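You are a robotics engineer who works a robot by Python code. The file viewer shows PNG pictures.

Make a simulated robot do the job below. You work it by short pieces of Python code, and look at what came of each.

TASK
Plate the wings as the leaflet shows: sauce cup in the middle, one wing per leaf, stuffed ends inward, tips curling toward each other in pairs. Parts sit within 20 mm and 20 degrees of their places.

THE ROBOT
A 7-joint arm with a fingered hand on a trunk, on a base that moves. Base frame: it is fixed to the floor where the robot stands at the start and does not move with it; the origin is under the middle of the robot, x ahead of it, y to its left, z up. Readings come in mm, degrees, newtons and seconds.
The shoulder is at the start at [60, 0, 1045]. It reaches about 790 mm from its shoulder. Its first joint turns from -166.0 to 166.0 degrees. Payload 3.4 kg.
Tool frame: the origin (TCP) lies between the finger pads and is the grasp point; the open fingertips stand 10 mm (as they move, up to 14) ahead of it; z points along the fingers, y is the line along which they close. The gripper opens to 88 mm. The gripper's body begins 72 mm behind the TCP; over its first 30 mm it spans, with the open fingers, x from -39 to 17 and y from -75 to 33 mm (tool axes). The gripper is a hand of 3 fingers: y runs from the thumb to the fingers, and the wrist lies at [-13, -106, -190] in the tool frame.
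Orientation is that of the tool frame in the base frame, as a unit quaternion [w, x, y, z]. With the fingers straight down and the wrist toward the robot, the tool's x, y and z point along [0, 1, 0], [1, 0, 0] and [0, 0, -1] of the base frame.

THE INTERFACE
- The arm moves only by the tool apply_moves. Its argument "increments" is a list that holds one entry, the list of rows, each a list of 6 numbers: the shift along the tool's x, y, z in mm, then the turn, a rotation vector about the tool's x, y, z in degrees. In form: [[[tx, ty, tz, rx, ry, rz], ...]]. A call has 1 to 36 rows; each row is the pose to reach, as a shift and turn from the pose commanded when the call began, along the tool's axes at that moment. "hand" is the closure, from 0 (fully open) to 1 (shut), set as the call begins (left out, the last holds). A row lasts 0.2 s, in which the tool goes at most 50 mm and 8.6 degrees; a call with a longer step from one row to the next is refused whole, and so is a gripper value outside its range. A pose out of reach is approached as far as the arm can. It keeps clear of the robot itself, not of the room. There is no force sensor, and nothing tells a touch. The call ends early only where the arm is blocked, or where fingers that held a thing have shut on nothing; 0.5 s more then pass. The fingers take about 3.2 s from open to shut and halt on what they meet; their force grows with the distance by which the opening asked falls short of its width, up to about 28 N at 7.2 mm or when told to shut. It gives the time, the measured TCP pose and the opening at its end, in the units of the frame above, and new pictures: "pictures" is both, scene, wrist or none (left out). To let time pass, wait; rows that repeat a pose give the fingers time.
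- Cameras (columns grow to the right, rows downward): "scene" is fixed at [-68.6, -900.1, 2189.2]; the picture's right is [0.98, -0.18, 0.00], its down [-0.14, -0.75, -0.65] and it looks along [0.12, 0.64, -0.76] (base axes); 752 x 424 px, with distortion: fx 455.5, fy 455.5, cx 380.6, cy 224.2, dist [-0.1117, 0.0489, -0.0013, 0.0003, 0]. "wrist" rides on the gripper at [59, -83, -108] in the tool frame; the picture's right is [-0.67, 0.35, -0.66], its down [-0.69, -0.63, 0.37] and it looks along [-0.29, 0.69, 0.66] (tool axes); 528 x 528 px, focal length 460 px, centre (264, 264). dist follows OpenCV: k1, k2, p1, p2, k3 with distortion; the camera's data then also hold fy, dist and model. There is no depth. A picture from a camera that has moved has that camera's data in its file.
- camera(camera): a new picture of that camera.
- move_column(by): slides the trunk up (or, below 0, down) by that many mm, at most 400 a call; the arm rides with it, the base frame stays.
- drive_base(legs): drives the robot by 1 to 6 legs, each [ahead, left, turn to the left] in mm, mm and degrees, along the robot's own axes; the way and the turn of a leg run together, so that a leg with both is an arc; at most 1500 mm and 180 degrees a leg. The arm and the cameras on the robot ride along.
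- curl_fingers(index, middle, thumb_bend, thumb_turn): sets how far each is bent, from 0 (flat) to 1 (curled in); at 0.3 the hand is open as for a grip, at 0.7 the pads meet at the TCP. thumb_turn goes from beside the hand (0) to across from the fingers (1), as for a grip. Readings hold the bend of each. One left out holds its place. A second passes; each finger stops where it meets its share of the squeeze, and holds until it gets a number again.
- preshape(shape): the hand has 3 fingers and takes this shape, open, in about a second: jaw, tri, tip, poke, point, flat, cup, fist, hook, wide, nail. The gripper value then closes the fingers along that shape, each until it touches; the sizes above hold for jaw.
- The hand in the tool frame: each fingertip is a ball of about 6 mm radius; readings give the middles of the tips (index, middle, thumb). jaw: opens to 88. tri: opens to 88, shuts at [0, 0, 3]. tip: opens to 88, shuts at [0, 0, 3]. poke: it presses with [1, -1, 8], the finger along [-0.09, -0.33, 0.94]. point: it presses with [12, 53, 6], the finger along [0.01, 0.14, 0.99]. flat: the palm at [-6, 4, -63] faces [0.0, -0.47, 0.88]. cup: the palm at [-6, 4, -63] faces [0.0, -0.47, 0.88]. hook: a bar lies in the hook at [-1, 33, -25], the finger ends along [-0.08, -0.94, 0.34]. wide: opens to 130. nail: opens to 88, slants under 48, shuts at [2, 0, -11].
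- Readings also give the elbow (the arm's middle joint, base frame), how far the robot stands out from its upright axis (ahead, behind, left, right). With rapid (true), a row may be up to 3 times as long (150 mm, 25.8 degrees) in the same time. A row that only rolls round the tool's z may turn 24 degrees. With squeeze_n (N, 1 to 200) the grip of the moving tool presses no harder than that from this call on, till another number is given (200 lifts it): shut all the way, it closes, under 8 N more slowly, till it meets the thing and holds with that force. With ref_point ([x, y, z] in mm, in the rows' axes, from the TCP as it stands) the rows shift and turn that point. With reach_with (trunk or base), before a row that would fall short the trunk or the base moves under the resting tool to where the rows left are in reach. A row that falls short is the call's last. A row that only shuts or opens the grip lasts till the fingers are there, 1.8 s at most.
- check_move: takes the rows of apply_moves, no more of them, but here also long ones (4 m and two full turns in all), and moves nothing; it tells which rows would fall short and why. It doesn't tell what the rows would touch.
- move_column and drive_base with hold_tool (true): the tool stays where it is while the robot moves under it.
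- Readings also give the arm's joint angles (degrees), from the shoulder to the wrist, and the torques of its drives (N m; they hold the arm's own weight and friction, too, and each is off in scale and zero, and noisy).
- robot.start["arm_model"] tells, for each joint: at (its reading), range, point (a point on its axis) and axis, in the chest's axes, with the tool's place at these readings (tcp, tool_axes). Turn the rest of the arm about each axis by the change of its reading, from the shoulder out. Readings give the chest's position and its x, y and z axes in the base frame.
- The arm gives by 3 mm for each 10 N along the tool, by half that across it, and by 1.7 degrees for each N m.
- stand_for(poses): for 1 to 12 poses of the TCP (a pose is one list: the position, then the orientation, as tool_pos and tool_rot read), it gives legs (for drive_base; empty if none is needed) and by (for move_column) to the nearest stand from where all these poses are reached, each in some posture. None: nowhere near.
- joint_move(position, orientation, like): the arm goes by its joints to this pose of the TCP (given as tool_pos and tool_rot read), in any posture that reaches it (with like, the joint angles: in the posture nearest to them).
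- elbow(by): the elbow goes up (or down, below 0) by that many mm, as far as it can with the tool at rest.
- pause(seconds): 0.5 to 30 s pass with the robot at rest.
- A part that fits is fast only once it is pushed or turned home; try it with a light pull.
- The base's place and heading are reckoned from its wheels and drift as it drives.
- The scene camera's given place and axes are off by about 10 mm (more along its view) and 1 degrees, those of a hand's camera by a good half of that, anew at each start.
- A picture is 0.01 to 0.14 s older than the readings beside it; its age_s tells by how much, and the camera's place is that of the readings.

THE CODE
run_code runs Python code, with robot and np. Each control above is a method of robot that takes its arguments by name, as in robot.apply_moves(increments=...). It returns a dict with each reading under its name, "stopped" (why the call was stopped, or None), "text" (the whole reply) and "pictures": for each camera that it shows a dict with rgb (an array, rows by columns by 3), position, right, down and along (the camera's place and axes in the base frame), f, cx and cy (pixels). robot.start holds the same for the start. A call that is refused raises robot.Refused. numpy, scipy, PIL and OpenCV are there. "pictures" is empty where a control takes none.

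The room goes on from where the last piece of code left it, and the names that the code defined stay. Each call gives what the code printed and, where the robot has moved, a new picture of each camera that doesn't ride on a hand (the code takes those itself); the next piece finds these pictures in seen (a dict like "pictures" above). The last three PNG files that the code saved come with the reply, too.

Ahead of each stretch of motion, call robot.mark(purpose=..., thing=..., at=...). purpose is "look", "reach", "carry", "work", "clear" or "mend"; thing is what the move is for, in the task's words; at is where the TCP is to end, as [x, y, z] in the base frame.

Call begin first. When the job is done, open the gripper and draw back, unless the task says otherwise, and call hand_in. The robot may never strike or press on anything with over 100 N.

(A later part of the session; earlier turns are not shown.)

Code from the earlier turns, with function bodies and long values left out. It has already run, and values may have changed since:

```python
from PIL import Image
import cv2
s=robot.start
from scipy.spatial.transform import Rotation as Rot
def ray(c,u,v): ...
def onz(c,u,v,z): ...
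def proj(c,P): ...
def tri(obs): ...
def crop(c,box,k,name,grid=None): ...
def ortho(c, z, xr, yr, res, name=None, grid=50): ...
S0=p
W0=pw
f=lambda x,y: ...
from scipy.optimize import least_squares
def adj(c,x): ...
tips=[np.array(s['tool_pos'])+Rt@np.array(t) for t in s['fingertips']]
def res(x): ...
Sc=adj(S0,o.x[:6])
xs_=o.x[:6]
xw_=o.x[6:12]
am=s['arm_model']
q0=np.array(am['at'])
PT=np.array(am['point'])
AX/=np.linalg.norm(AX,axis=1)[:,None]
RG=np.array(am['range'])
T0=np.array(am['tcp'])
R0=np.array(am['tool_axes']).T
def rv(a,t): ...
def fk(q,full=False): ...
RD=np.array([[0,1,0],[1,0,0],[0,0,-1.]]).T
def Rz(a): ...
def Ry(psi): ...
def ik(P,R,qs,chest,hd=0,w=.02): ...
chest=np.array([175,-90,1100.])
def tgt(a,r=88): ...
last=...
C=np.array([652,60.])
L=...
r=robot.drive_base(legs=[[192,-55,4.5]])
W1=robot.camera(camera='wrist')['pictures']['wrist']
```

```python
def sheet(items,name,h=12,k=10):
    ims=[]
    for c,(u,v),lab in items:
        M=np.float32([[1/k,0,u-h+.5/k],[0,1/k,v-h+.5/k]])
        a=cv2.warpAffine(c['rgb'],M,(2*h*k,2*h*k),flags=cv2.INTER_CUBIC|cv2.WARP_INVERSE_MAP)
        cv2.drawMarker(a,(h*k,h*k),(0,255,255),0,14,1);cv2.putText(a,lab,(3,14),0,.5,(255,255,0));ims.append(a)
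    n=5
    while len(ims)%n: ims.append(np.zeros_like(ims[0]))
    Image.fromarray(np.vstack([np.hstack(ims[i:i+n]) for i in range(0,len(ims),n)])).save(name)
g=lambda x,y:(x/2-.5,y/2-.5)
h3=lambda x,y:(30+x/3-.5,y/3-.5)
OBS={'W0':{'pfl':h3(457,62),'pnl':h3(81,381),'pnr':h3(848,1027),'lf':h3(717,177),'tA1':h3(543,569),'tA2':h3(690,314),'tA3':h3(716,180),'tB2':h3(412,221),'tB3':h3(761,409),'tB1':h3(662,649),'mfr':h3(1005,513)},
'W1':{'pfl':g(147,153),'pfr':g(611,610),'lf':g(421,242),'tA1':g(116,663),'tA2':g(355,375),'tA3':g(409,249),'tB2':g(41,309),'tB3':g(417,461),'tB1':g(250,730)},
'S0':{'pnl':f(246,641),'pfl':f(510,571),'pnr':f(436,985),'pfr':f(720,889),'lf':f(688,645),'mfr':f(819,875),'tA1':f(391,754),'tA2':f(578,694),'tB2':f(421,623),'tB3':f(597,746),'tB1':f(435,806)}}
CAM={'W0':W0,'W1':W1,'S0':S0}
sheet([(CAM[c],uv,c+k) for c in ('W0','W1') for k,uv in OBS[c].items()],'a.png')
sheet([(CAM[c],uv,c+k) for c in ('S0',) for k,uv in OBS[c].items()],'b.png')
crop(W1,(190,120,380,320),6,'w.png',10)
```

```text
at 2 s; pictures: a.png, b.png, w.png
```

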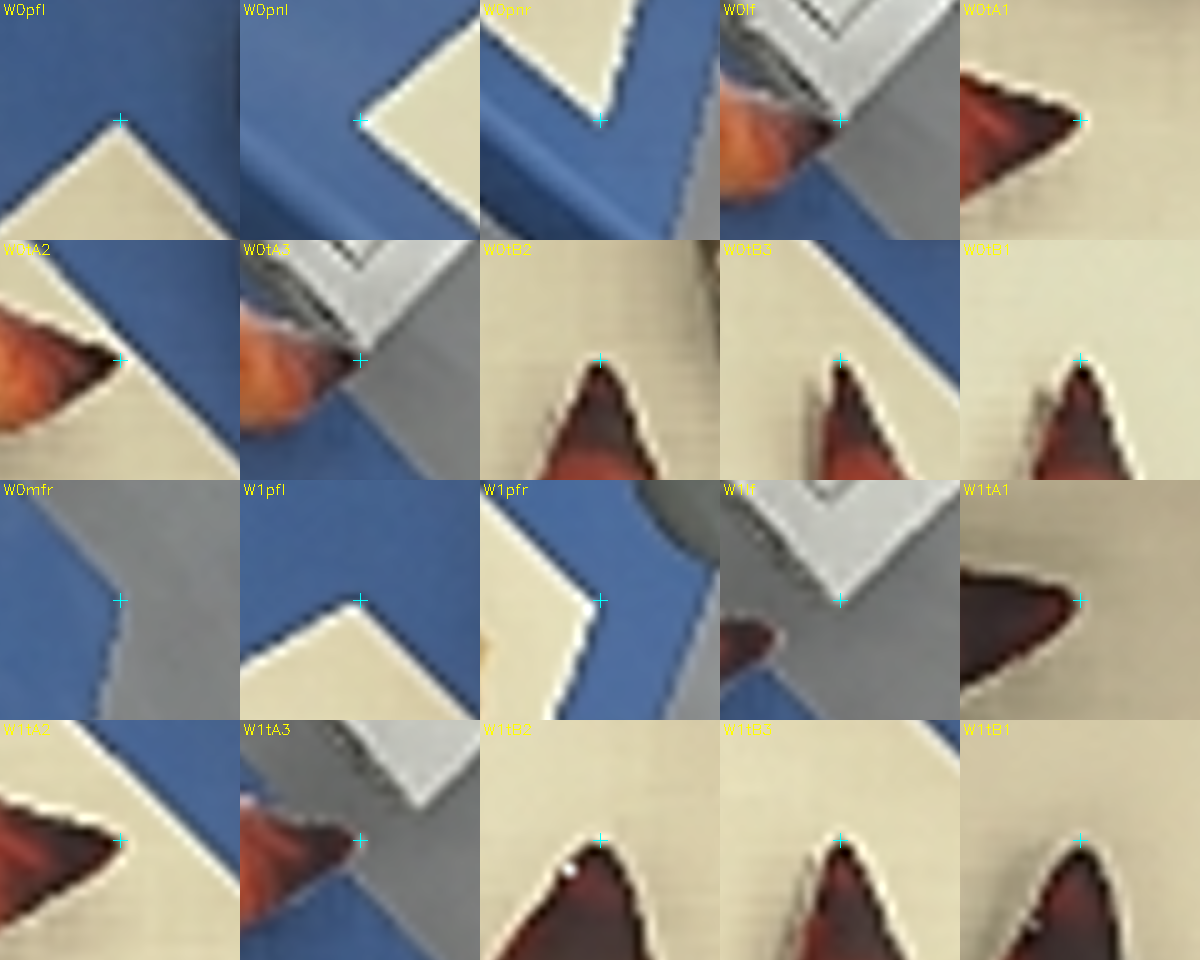

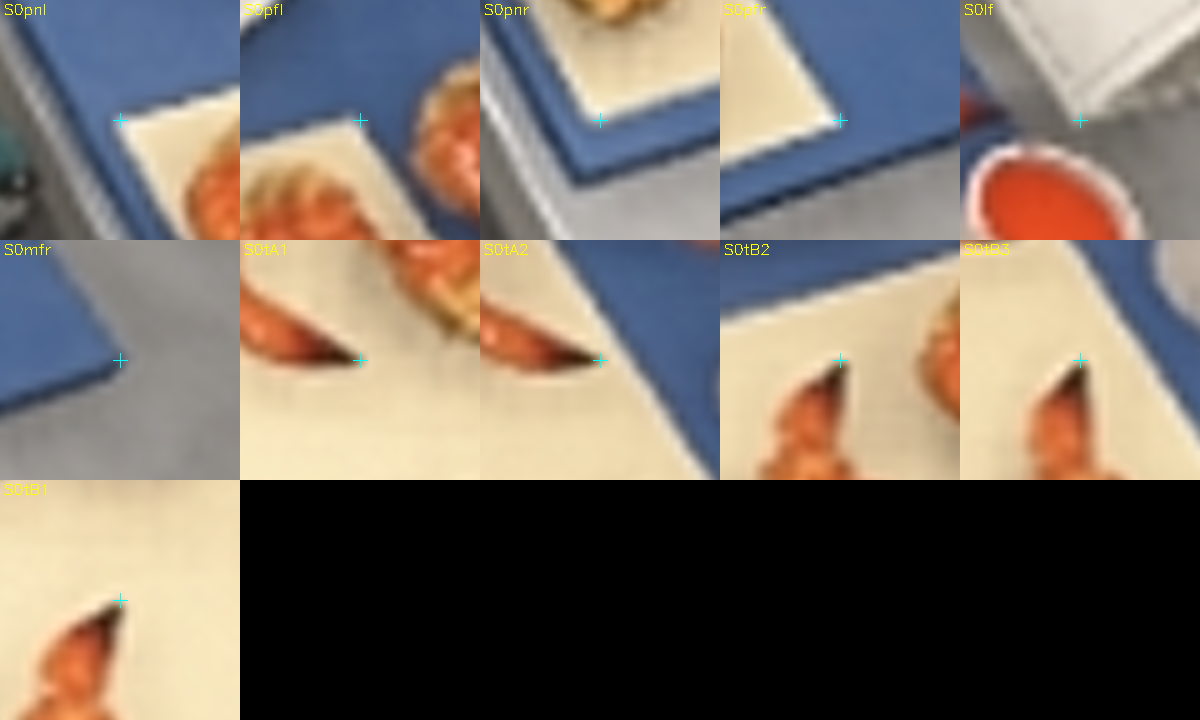

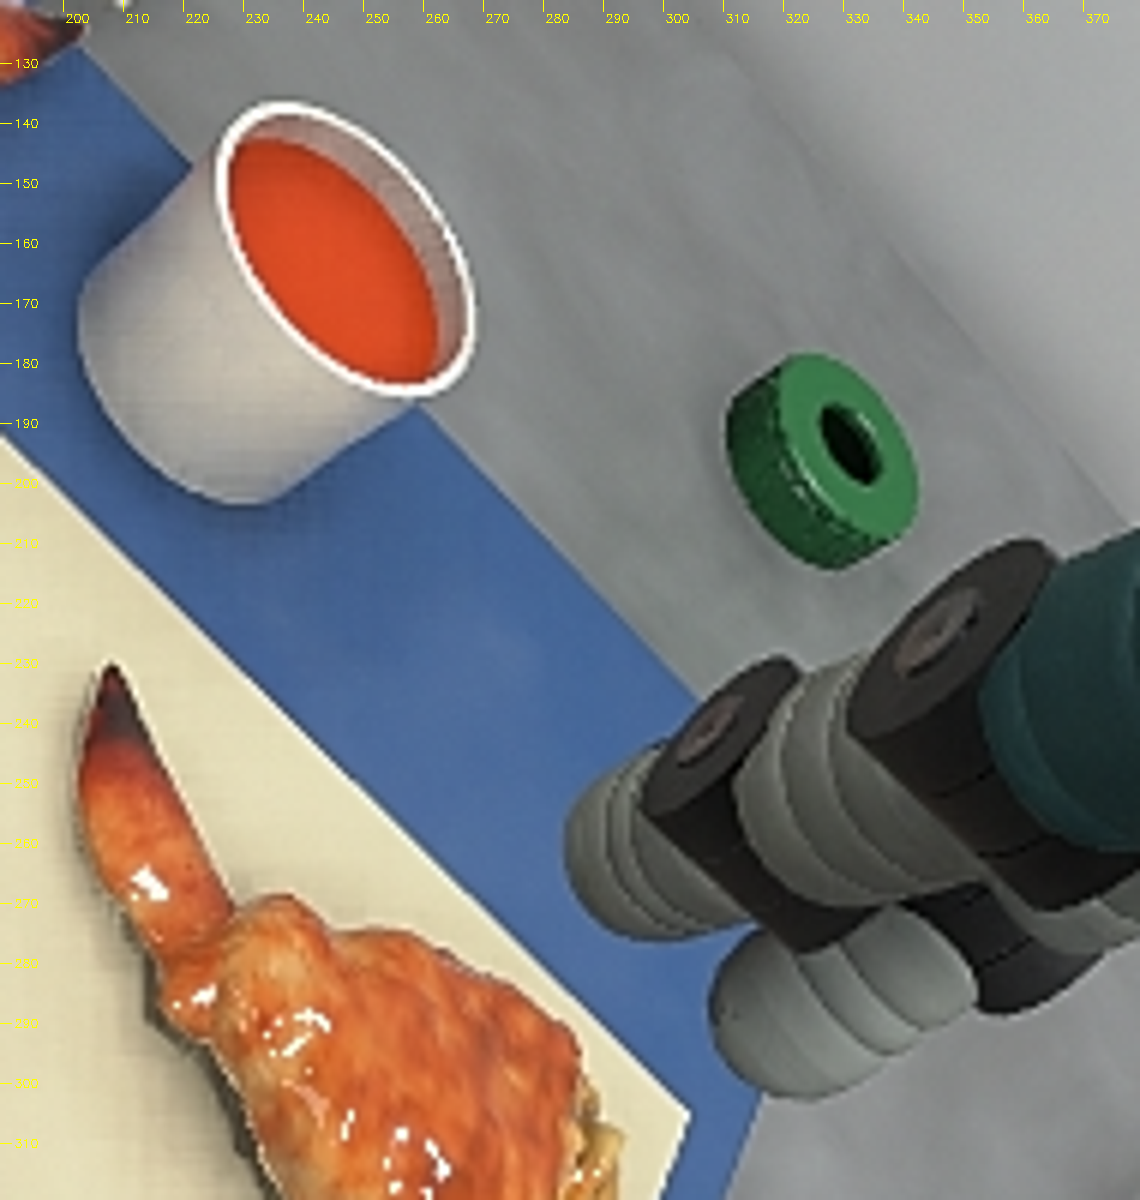

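```python
OBS['W0']['mfr']=(364.9,171.8)
OBS['W0']['cup']=h3(834,253);OBS['W1']['cup']=(190+345/6-.5,120+249/6-.5);OBS['S0']['cup']=f(677,684)
PLANE={'pfl','pfr','pnl','pnr','mfr','mfl','mnl'}
FT=[(W0,tips[0],(299,260.5)),(W0,tips[1],(323,287))]
ST=[(tips[1],(495.5,291.7)),(tips[2],(459.5,295))]
def bundle(verbose=True):
    global XS,XW,PTS,CC,ZB,ZP
    names=sorted({k for c in OBS for k in OBS[c] if sum(k in OBS[d] for d in OBS)>1})
    ws=[c for c in OBS if c[0]=='W']
    P0=np.array([tri([(adj(CAM[c],xs_ if c[0]=='S' else xw_),*OBS[c][k]) for c in OBS if k in OBS[c]])[0] for k in names])
    n0=14+6*len(ws)
    def cams(x):
        d={c:adj(CAM[c],x[:6]) for c in OBS if c[0]=='S'}
        for i,c in enumerate(ws): d[c]=adj(adj(CAM[c],x[6:12]),x[14+6*i:20+6*i])
        return d
    def res(x):
        d=cams(x);P=dict(zip(names,x[n0:].reshape(-1,3)));r=[]
        for c in OBS:
            ks=[k for k in OBS[c] if k in P]
            r+=list(((proj(d[c],np.array([P[k] for k in ks]))-np.array([OBS[c][k] for k in ks]))/(.4 if c[0]=='S' else .6)).ravel())
        for k in names:
            if k in PLANE: r.append((P[k][2]-x[12])/.4)
            if k[0]=='L': r.append((P[k][2]-x[13])/.4)
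        r.append((x[13]-905)/50)
        for c,Pt,uv in FT: r+=list((proj(adj(c,x[6:12]),Pt)-uv)/2.5)
        for Pt,uv in ST: r+=list((proj(d['S0'],Pt)-uv)/1.2)
        r+=list(x[:3]/10)+list(x[3:6]/1)+list(x[6:9]/5)+list(x[9:12]/.6)
        for i,c in enumerate(ws):
            a,b=(3,.3) if c=='W0' else (.8,.12)
            r+=list(x[14+6*i:17+6*i]/a)+list(x[17+6*i:20+6*i]/b)
        return np.array(r)
    o=least_squares(res,np.r_[xs_,xw_,900,905,np.zeros(6*len(ws)),P0.ravel()],loss='soft_l1',f_scale=2)
    sd=np.sqrt(np.diag(np.linalg.inv(o.jac.T@o.jac)))
    XS,XW,ZB,ZP=o.x[:6],o.x[6:12],o.x[12],o.x[13];PTS=dict(zip(names,o.x[n0:].reshape(-1,3)));CC=cams(o.x)
    if verbose:
        print('XS',np.round(XS,2).tolist(),'XW',np.round(XW,2).tolist(),'ZB',ZB,sd[12],'ZP',ZP,sd[13],'rms',np.sqrt(np.mean(o.fun**2)),'max',np.abs(o.fun).max())
        for i,k in enumerate(names): print(' ',k,PTS[k],sd[n0+3*i:n0+3*i+3])
        for i,c in enumerate(ws): print(' ',c,np.round(o.x[14+6*i:20+6*i],2).tolist())
bundle()
```

```text
XS [-3.12, 4.11, -0.55, -0.56, -0.37, 0.11] XW [-1.11, -3.98, 8.02, -0.04, -0.41, -0.1] ZB 897.2522595733562 4.093891448614297 ZP 905.0000000000005 50.00000000000001 rms 0.33997293392901123 max 1.604495783102971
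  cup [ 820.6 -294.9  941.6] [5.4 2.9 4.1]
  lf [ 888.1 -235.9  888. ] [6.5 3.5 4.7]
  mfr [ 877.6 -459.4  897.3] [5.8 3.7 4.1]
  pfl [ 761.3 -136.6  897.2] [5.4 3.1 4.1]
  pfr [ 792.8 -453.6  897.3] [5.  3.3 4.1]
  pnl [ 504.6 -161.1  897.3] [3.7 2.3 4.1]
  pnr [ 536.7 -479.5  897.2] [3.5 2.5 4.1]
  tA1 [ 579.  -290.7  905.5] [3.6 1.9 4. ]
  tA2 [ 758.3 -269.4  904.7] [5.1 2.6 4.3]
  tA3 [ 855.4 -237.1  903.1] [7.7 3.2 5.4]
  tB1 [ 595.1 -341.2  905.2] [3.6 2.  4. ]
  tB2 [ 657.  -177.4  905.2] [4.4 2.4 4.2]
  tB3 [ 750.4 -318.4  905.3] [4.8 2.6 4.3]
  W0 [1.3, -0.62, 1.51, -0.14, 0.05, -0.0]
  W1 [0.03, -0.03, 0.02, 0.02, -0.01, -0.0]
at 2 s; pictures: none, as the robot has not moved
```

```python
from scipy.interpolate import PchipInterpolator
def qR(q): return Rot.from_quat([q[1],q[2],q[3],q[0]]).as_matrix()
def yaw(R): return np.degrees(np.arctan2(R[1,1],R[0,1]))
cmdP=np.array(r['tool_pos']);cmdR=qR(r['tool_rot']);cmdY=yaw(cmdR)
def plan(wps,v=42,w=8,ramp=2.5,blend=40):
    # wps: list of (x,y,z,psi); corners are rounded, speed eases in and out
    Wp=np.array([np.r_[cmdP,cmdY]]+[np.array(a,float) for a in wps])
    pts=[Wp[0]]
    for i in range(1,len(Wp)-1):
        a,b,c=Wp[i-1],Wp[i],Wp[i+1]
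        la=np.linalg.norm((b-a)[:3]);lc=np.linalg.norm((c-b)[:3])
        A=b+(a-b)*min(.5,blend/max(la,1e-6));Cc=b+(c-b)*min(.5,blend/max(lc,1e-6))
        for t in np.linspace(0,1,20): pts.append((1-t)**2*A+2*t*(1-t)*b+t*t*Cc)
    pts.append(Wp[-1]);pts=np.array(pts);d=np.diff(pts,axis=0)
    T=np.r_[0,np.cumsum(np.maximum(np.linalg.norm(d[:,:3],axis=1)/v,np.abs(d[:,3])/w)+1e-9)]
    n=max(2,int(np.ceil(T[-1])))
    while True:
        k=np.arange(n)+.5;sp=np.minimum(1,np.minimum(k+.25,n-k+.1)/ramp)
        if sp.sum()>=T[-1]: break
        n+=1
    tt=np.cumsum(sp)/sp.sum()*T[-1]
    return np.array([np.interp(tt,T,pts[:,j]) for j in range(4)]).T
def rows_of(path):
    return [np.r_[cmdR.T@(a[:3]-cmdP),np.degrees(Rot.from_matrix(cmdR.T@Ry(a[3])).as_rotvec())].round(3).tolist() for a in path]
def go(wps,hand=None,pictures='wrist',check=False,squeeze_n=None,**kw):
    global cmdP,cmdR,cmdY,last
    path=plan(wps,**kw);rows=rows_of(path)
    if check: 
        print(len(rows),robot.check_move(increments=[rows])['text']);return
    a={}
    if hand is not None:a['hand']=hand
    if squeeze_n is not None:a['squeeze_n']=squeeze_n
    if pictures: a['pictures']=pictures
    last=robot.apply_moves(increments=[rows],**a)
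    cmdP=path[-1,:3].copy();cmdY=path[-1,3];cmdR=Ry(cmdY)
    show(last,len(rows))
    if last['stopped']: print(last['text']);raise RuntimeError('stopped')
    return last
def show(r,n=0):
    R=qR(r['tool_rot'])
    print(n,'rows t',r['time'],'pos',r['tool_pos'],'err',np.array(r['tool_pos'])-cmdP,'rot err',np.degrees(Rot.from_matrix(R@cmdR.T).as_rotvec()),'w',r['width'],'q',r['joint angles'],'tips',r['fingertips'],r['stopped'])
def grip(hand,n=1,pictures='wrist',**a):
    global last
    if pictures: a['pictures']=pictures
    last=robot.apply_moves(increments=[[[0]*6]*n],hand=hand,**a);show(last,n);return last
robot.mark(purpose="reach",thing="sauce cup",at=[821,-295,922])
wp=[(740,-302,1060,4.3),(812,-295,985,4.3)]
go(wp,check=True)
r=go(wp,blend=80,pictures='both')
W2=r['pictures']['wrist'];S2=r['pictures']['scene'];r2=r
crop(W2,(0,0,528,528),2,'w.png',50)
crop(S2,(560,240,670,330),10,'b.png',10)
```

```text
11 every row is in reach
fingertips at the last pose, as now bent (base frame): [[862.0, -286.0, 984.0], [864.0, -300.0, 983.0], [763.0, -299.0, 985.0]]
11 rows t 4.5 pos [814.1, -294.9, 985.3] err [2.1 0.1 0.3] rot err [-0.1 -0.1 -0. ] w 87.8 q [35.6, 48.2, 0.8, 51.4, 25.5, 51.8, -46.0] tips [[4.8, 49.1, 1.7], [-9.2, 49.9, 2.8], [0.2, -50.2, 1.4]] None
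at 5 s; pictures: scene, w.png, b.png
```

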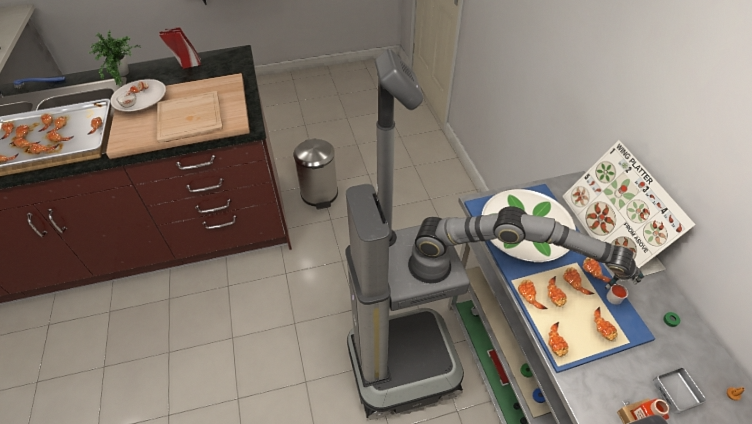

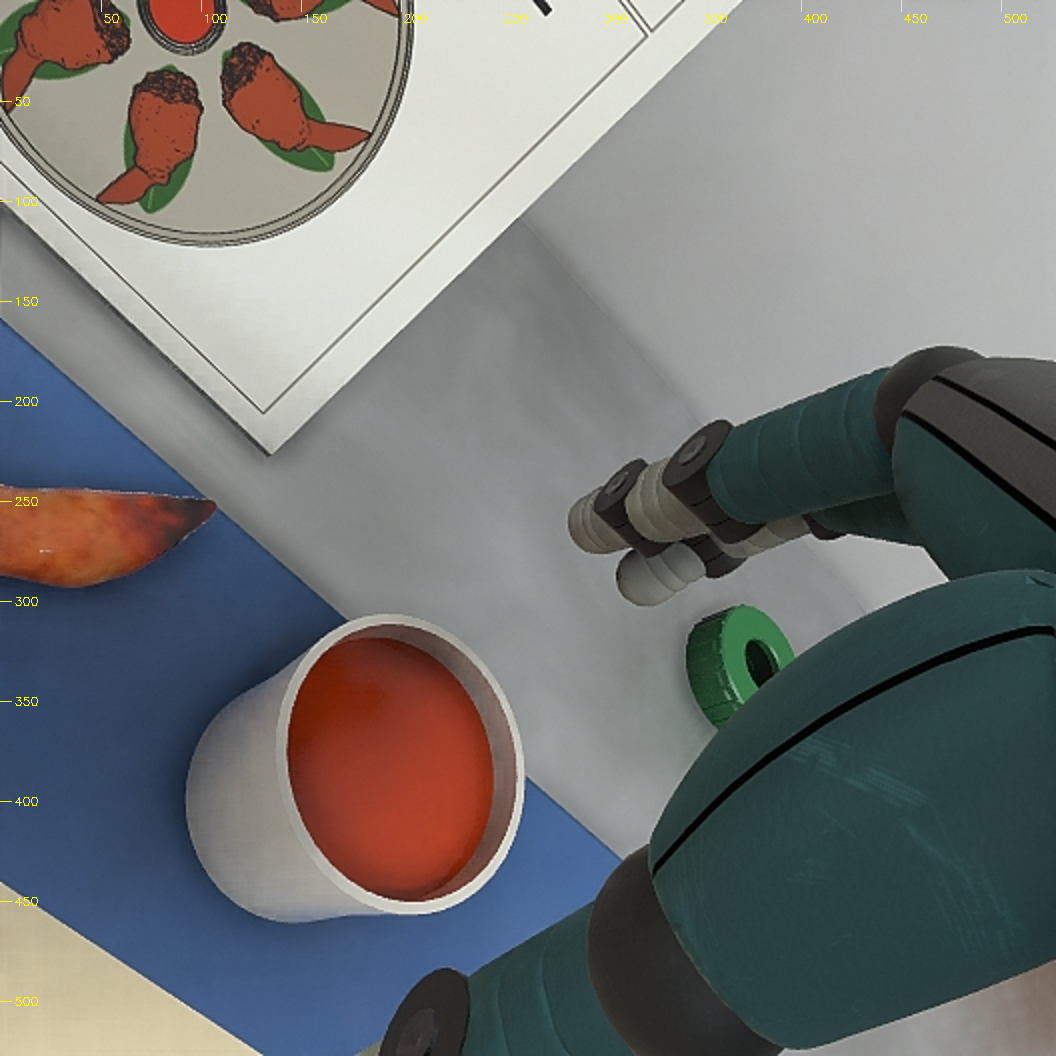

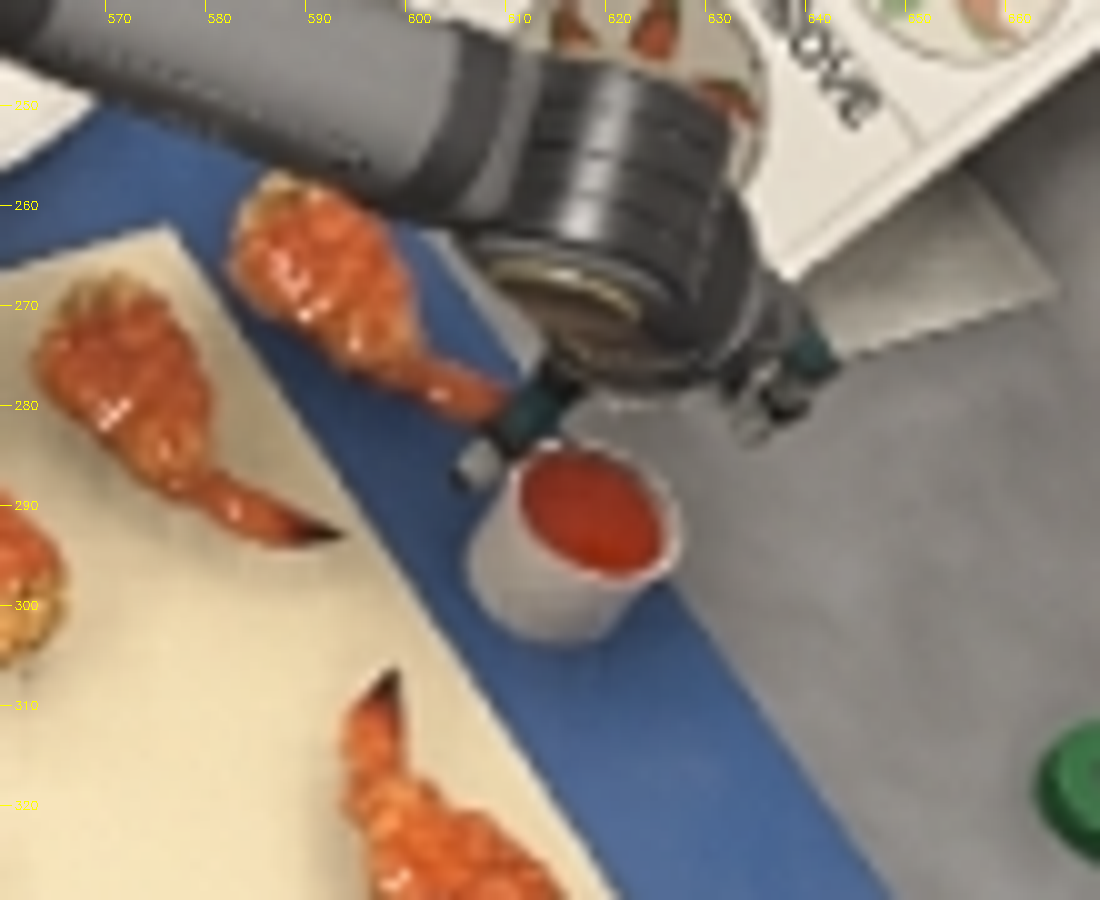

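```python
def circ(P):
    A=np.c_[2*P[:,:2],np.ones(len(P))];b=(P[:,:2]**2).sum(1);x=np.linalg.lstsq(A,b,rcond=None)[0]
    rr=np.sqrt(x[2]+x[0]**2+x[1]**2);return x[:2],rr,np.std(np.linalg.norm(P[:,:2]-x[:2],axis=1))
rim=[g(*a) for a in [(390,613),(277,745),(525,780),(410,915),(300,660),(490,670),(310,860),(495,875)]]
Wc=adj(W2,XW);c,rr,e=circ(np.array([onz(Wc,*a,942) for a in rim]));print(c,rr,e)
CAM['W2']=W2
OBS['W2']={'cup':tuple(proj(Wc,np.r_[c,942])),'lf':g(272,455),'tA3':g(217,504),'lfi':g(264,413),'lfj':g(647,37)}
OBS['W1']['lfi']=g(419,222);OBS['W0']['lfi']=h3(716,151)
def tipsW(r): return np.array(r['tool_pos'])+np.array(r['fingertips'])@qR(r['tool_rot']).T
t2=tipsW(r2);print(proj(CC['S0'],t2))
ST+=[(t2[1],(634.7,282)),(t2[2],(607,286.5))]
bundle()
Wc=CC['W2']
print('rim',circ(np.array([onz(Wc,*a,PTS['cup'][2]) for a in rim])))
print('base',circ(np.array([onz(Wc,*g(*a),ZB) for a in [(186,800),(197,745),(200,860),(240,905),(290,922)]])))
sheet([(CAM[c],uv,c+k) for c in ('W2',) for k,uv in OBS[c].items()]+[(CAM[c],OBS[c]['lfi'],c) for c in('W0','W1')],'a.png')
crop(W2,(0,0,230,140),6,'w.png',10)
crop(W1,(140,0,260,80),10,'b.png',10)
```

```text
[ 824.8 -297.6] 28.406432444503945 0.19938856125962542
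[[634.1 278.8]
 [636.7 282.5]
 [608.7 287.2]]
XS [-9.99, 1.71, -3.08, -0.62, -0.03, 0.18] XW [-1.94, -3.68, 10.51, 0.04, -0.05, 0.12] ZB 896.5568388214606 2.6485838497014904 ZP 905.0000000000001 50.0 rms 0.3754742400003542 max 2.1027763219050932
  cup [ 825.5 -297.4  941.6] [2.4 1.3 2.4]
  lf [ 892.9 -238.5  888.4] [3.1 1.4 3.1]
  lfi [ 895.  -229.4  895.1] [3.3 1.4 3.2]
  mfr [ 882.6 -462.6  896.6] [3.2 1.8 2.7]
  pfl [ 766.5 -138.1  896.5] [3.2 1.8 2.7]
  pfr [ 797.2 -456.4  896.6] [2.7 1.6 2.7]
  pnl [ 507.9 -162.1  896.6] [2.6 2.1 2.7]
  pnr [ 539.2 -481.   896.5] [2.4 1.9 2.7]
  tA1 [ 582.6 -292.   904.5] [2.3 1.4 2.8]
  tA2 [ 762.8 -271.3  904.2] [3.  1.3 3. ]
  tA3 [ 859.5 -239.   903.6] [2.8 1.3 2.9]
  tB1 [ 598.6 -342.6  904.1] [2.3 1.4 2.8]
  tB2 [ 661.2 -178.8  904.5] [2.8 1.6 3. ]
  tB3 [ 754.8 -320.5  904.7] [2.8 1.3 2.9]
  W0 [1.2, -1.19, 1.36, -0.18, -0.04, -0.01]
  W1 [0.4, -0.05, -0.07, 0.03, 0.03, -0.0]
  W2 [-0.37, 0.16, 0.12, -0.01, -0.01, 0.01]
rim (array([ 825.6, -297.5]), np.float64(28.134834031131604), np.float64(0.17948409841603144))
base (array([ 826.8, -298.2]), np.float64(26.242950268156026), np.float64(0.032974591549941916))
at 5 s; pictures: a.png, w.png, b.png
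```

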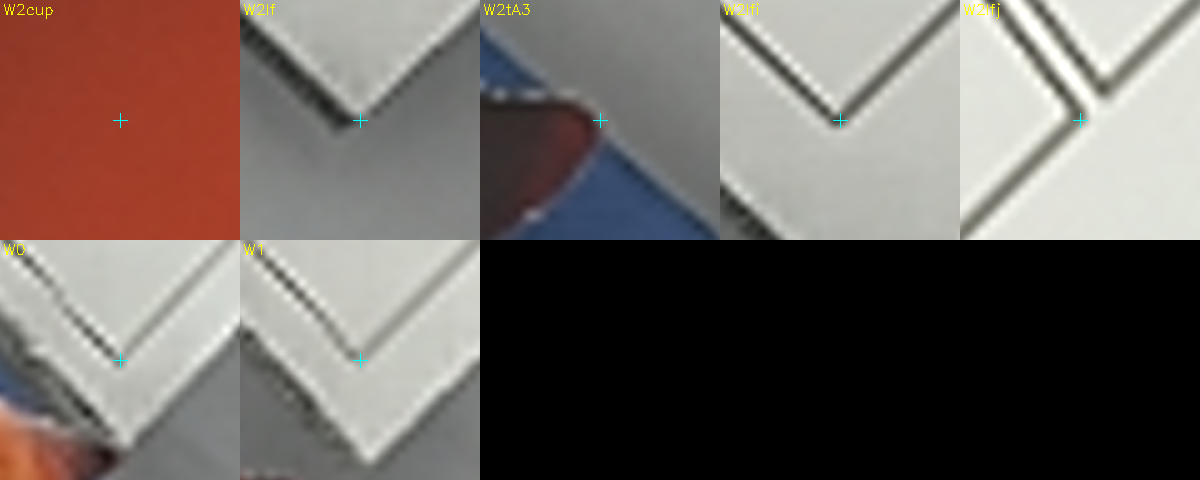

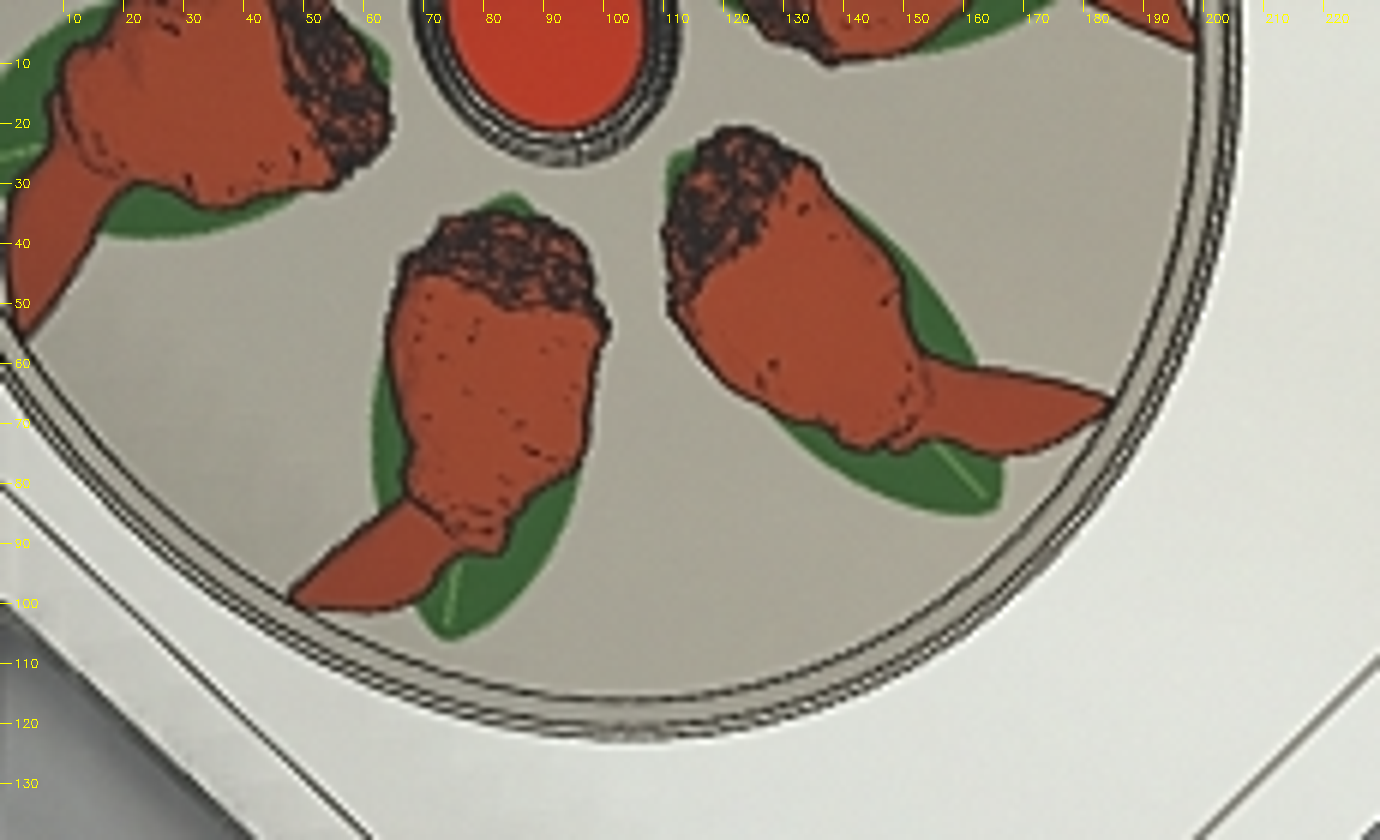

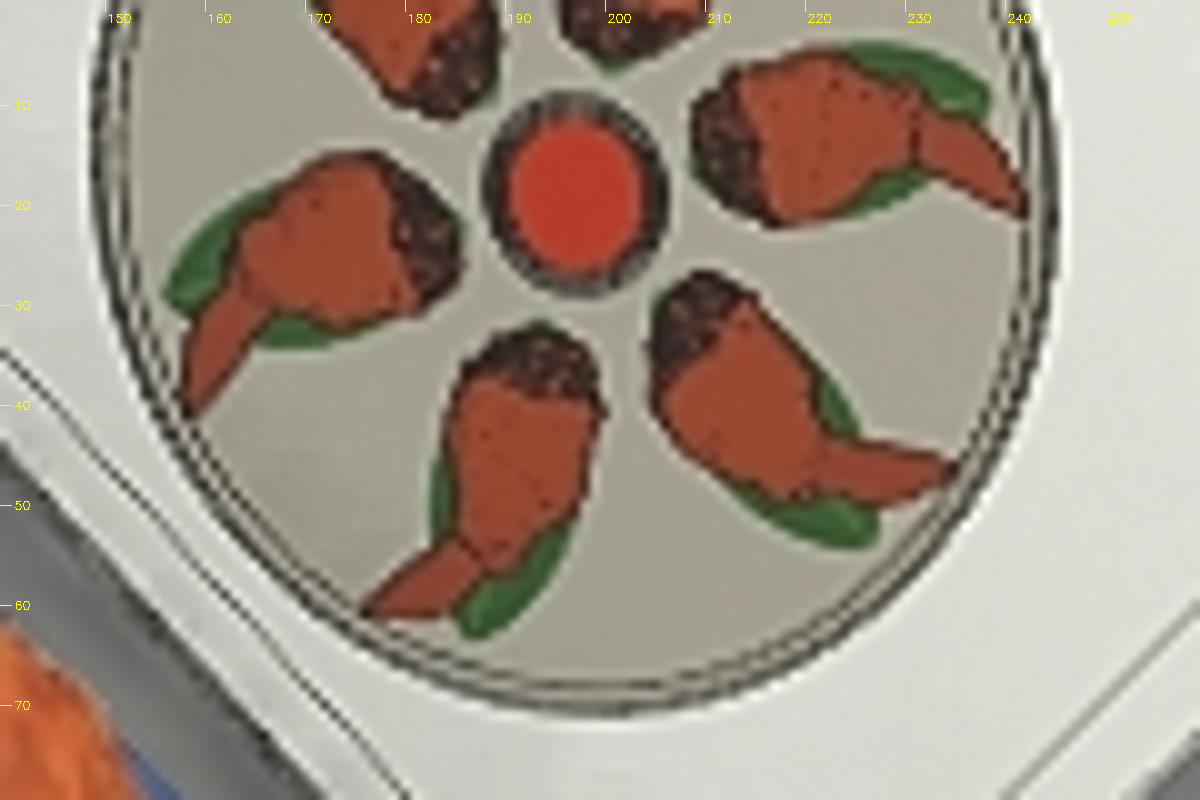

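```python
robot.mark(purpose="reach",thing="sauce cup",at=[825,-297,927])
r=go([(824.5,-296.7,962,4.3),(824.5,-296.7,927,4.3)],v=25)
W3=r['pictures']['wrist'];r3=r
r=grip(1,squeeze_n=10)
W4=r['pictures']['wrist'];r4=r
Image.fromarray(np.hstack([W3['rgb'],W4['rgb']])).resize((1584,792),Image.BICUBIC).save('w.png')
```

```text
5 rows t 6.1 pos [826.5, -297.1, 928.2] err [ 2.  -0.4  1.2] rot err [-0.1 -0.1 -0.2] w 87.8 q [35.7, 54.6, 2.1, 50.9, 26.2, 46.0, -48.6] tips [[4.8, 49.1, 1.7], [-9.2, 49.9, 2.8], [0.2, -50.2, 1.4]] None
1 rows t 8.6 pos [826.4, -297.0, 926.5] err [ 1.9 -0.3 -0.5] rot err [-0.1 -0.1 -0. ] w 47.1 q [35.7, 54.7, 2.0, 50.9, 26.2, 46.0, -48.5] tips [[4.8, 30.6, 2.3], [-8.4, 30.7, 3.7], [-0.4, -29.1, 2.6]] None
at 9 s; pictures: scene, w.png
```

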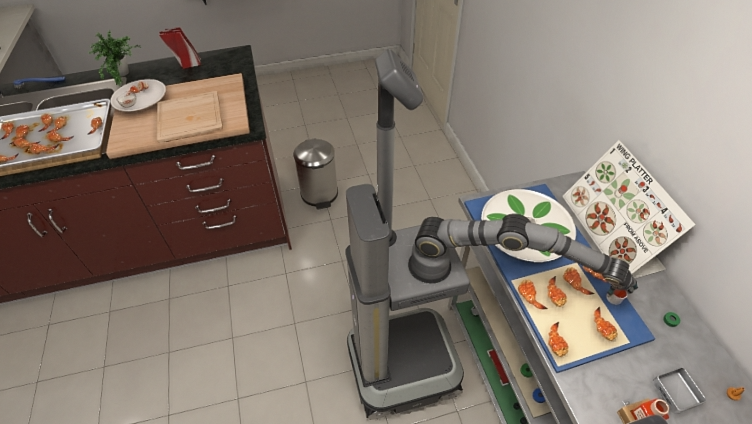

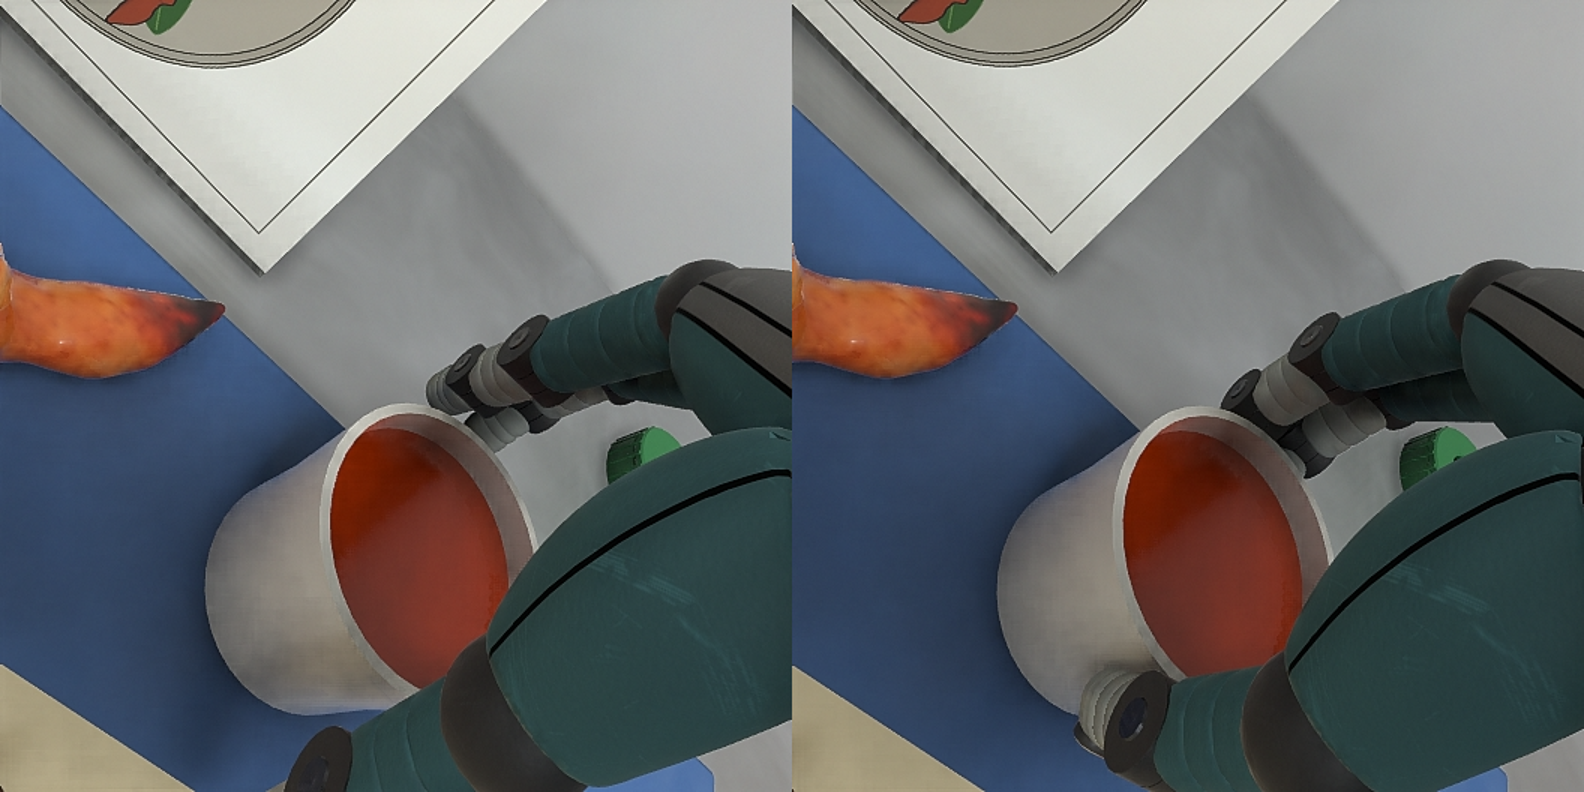

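```python
k15=lambda x,y:(x/1.5-.5,y/1.5-.5)
CAM['W3']=W3;OBS['W3']={'lf':k15(266,272),'lfi':k15(259,233),'tA3':k15(225,307),'mfr':k15(713,768)}
OBS['S0'].update({'Lo0':f(481,444),'Li0':f(358,423),'Lo60':f(401,328),'Li60':f(334,389),'Lo120':f(237,297),'Li120':f(295,382),'Lo180':f(146,384),'Li180':f(267,406),'Lo240':f(219,512),'Li240':f(291,440),'Lo300':f(397,546),'Li300':f(331,448)})
sheet([(CAM[c],uv,c+k) for c in ('W3',) for k,uv in OBS[c].items()]+[(S0,uv,k) for k,uv in OBS['S0'].items() if k[0]=='L'],'a.png')
del OBS['W3']['mfr']
bundle()
for z in (902,906,910):
    LP={k:onz(CC['S0'],*uv,z) for k,uv in OBS['S0'].items() if k[0]=='L'}
    print(z,circ(np.array([v for k,v in LP.items() if k[1]=='o'])),circ(np.array([v for k,v in LP.items() if k[1]=='i'])))
crop(W4,(160,420,290,528),8,'w.png',10)
print(proj(adj(W4,XW),tipsW(r4)))
```

```text
XS [-9.03, 3.89, -2.74, -0.56, -0.07, 0.1] XW [-1.23, -3.25, 11.3, 0.19, -0.26, 0.15] ZB 895.5092332753247 2.596777360317508 ZP 905.0000000000009 50.00000000000001 rms 0.4301111642552094 max 2.2607479242785677
  cup [ 825.9 -296.2  940.8] [2.4 1.2 2.3]
  lf [ 893.3 -236.8  887.8] [3.1 1.3 3. ]
  lfi [ 895.6 -227.7  893.9] [3.3 1.3 3. ]
  mfr [ 883.4 -461.2  895.5] [3.2 1.7 2.6]
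  pfl [ 767.2 -136.5  895.5] [3.2 1.7 2.6]
  pfr [ 797.8 -455.1  895.6] [2.7 1.6 2.6]
  pnl [ 508.4 -161.3  895.5] [2.6 2.  2.6]
  pnr [ 539.8 -480.4  895.4] [2.4 1.8 2.6]
  tA1 [ 583.  -291.3  903.8] [2.3 1.4 2.8]
  tA2 [ 763.3 -270.1  903.4] [3.  1.2 2.9]
  tA3 [ 859.9 -237.5  902.8] [2.8 1.2 2.8]
  tB1 [ 599.1 -341.9  903.3] [2.3 1.4 2.8]
  tB2 [ 661.6 -177.8  903.8] [2.8 1.6 2.9]
  tB3 [ 755.3 -319.3  903.8] [2.8 1.2 2.8]
  W0 [1.12, -0.99, 1.04, -0.2, -0.01, -0.06]
  W1 [0.28, -0.09, -0.1, 0.04, 0.02, -0.01]
  W2 [-1.33, -0.48, -0.08, 0.04, -0.07, 0.03]
  W3 [0.93, 0.7, 0.27, -0.05, 0.06, 0.0]
902 (array([658.7,  61.7]), np.float64(157.1936525337396), np.float64(0.7015467490133335)) (array([658.9,  62.1]), np.float64(41.65227721044285), np.float64(0.6504457468282568))
906 (array([656.4,  58.7]), np.float64(156.70499955976123), np.float64(0.699365917282613)) (array([656.6,  59.1]), np.float64(41.52279673331241), np.float64(0.6484237679286405))
910 (array([654.1,  55.7]), np.float64(156.21634658578344), np.float64(0.6971850855520199)) (array([654.3,  56.1]), np.float64(41.39331625618501), np.float64(0.646401789029181))
[[286.2 299.3]
 [308.4 325.2]
 [224.6 472.3]]
at 9 s; pictures: a.png, w.png
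```

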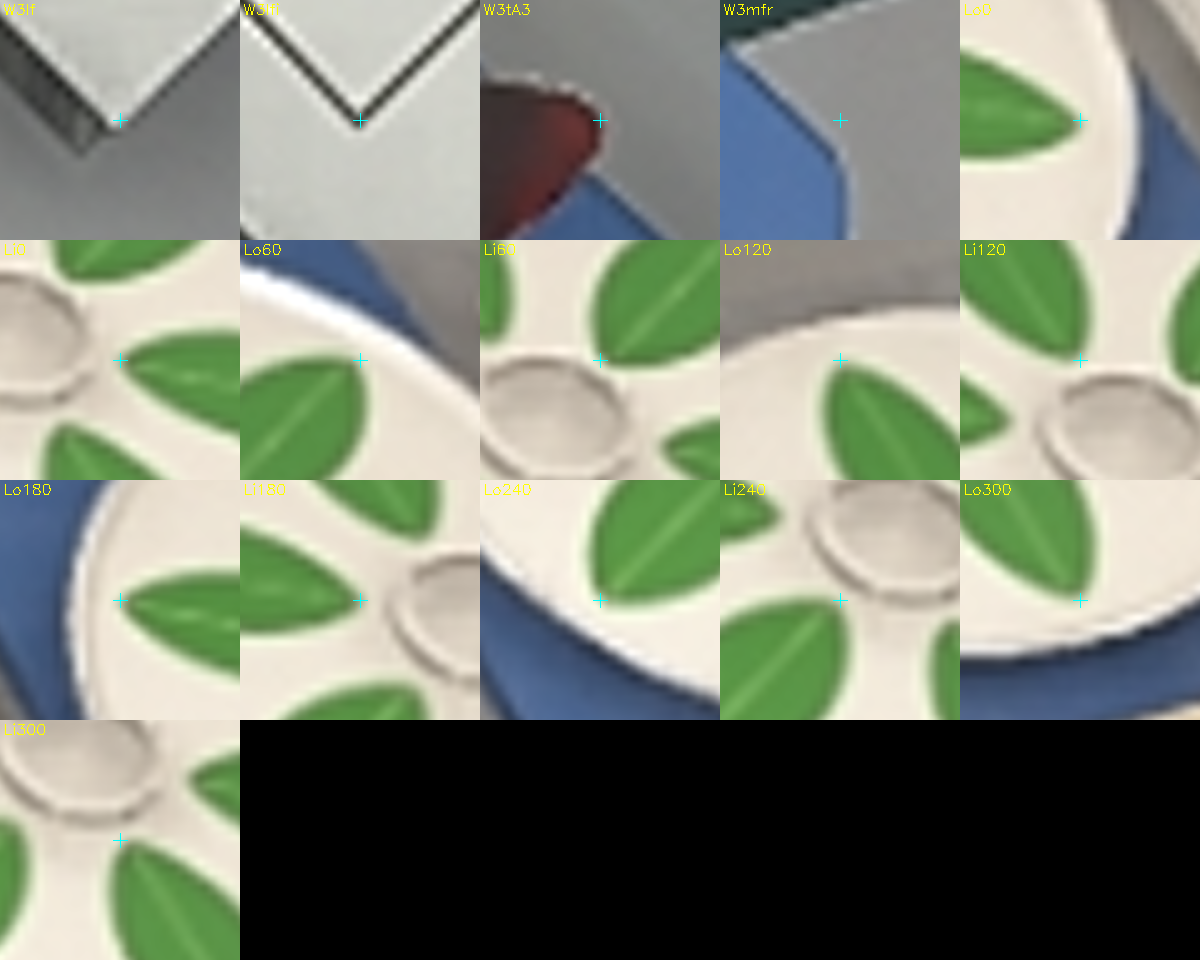

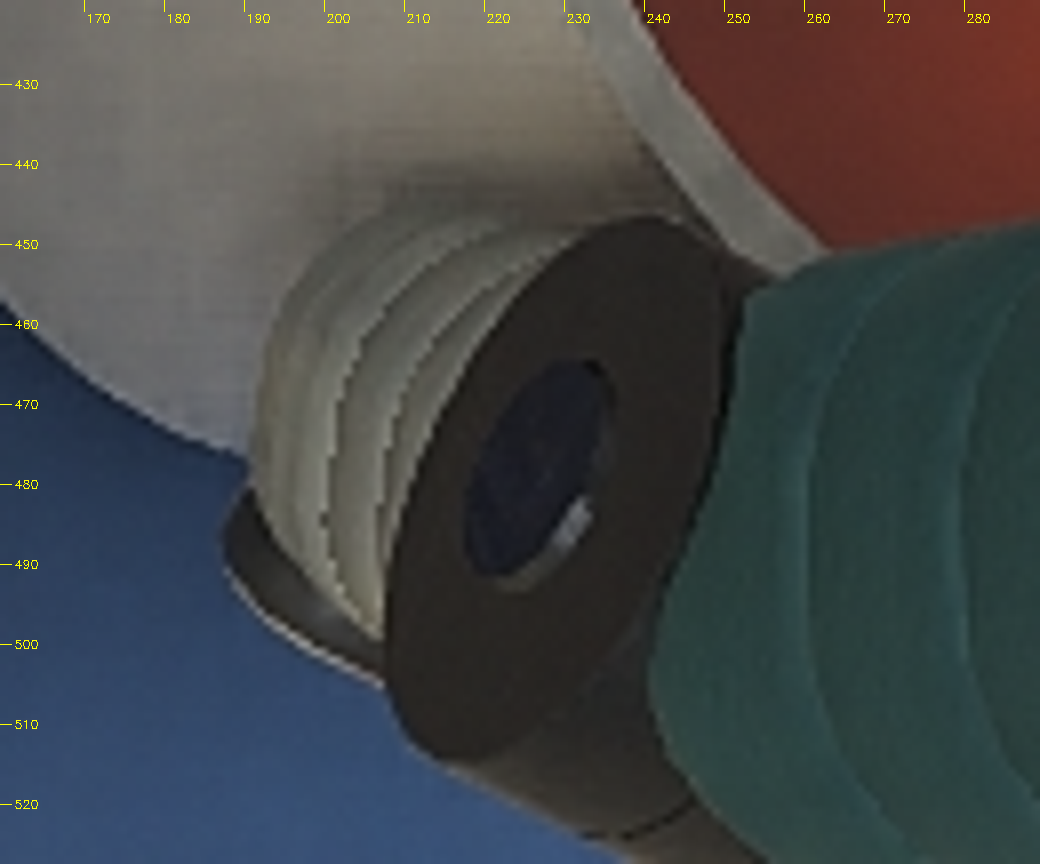

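```python
OBS['W3']['lf']=(176.2,182.1);OBS['W3']['lfi']=(172.1,155.4);OBS['W3']['tA3']=(150,205.5)
FT.append((W4,tipsW(r4)[2],(218,473.5)))
robot.mark(purpose="carry",thing="sauce cup",at=[657,60,935])
wp=[(824,-296,1010,4.3),(660,-30,1010,4.3),(645,18,995,4.3)]
go(wp,check=True,v=30,ramp=3.5,blend=45)
r=go(wp,v=30,ramp=3.5,blend=45,pictures='both')
W5=r['pictures']['wrist'];S5=r['pictures']['scene'];r5=r
crop(W5,(0,0,528,528),2,'w.png',50)
```

```text
18 every row is in reach
fingertips at the last pose, as now bent (base frame): [[677.0, 26.0, 993.0], [678.0, 12.0, 993.0], [618.0, 16.0, 994.0]]
18 rows t 13.1 pos [645.7, 17.9, 996.6] err [ 0.7 -0.1  1.6] rot err [-0.1 -0.1 -0. ] w 47.0 q [13.8, -7.4, 16.6, 126.2, 0.2, 24.0, 3.2] tips [[4.8, 30.6, 2.3], [-8.4, 30.7, 3.7], [-0.4, -29.1, 2.6]] None
at 13 s; pictures: scene, w.png
```

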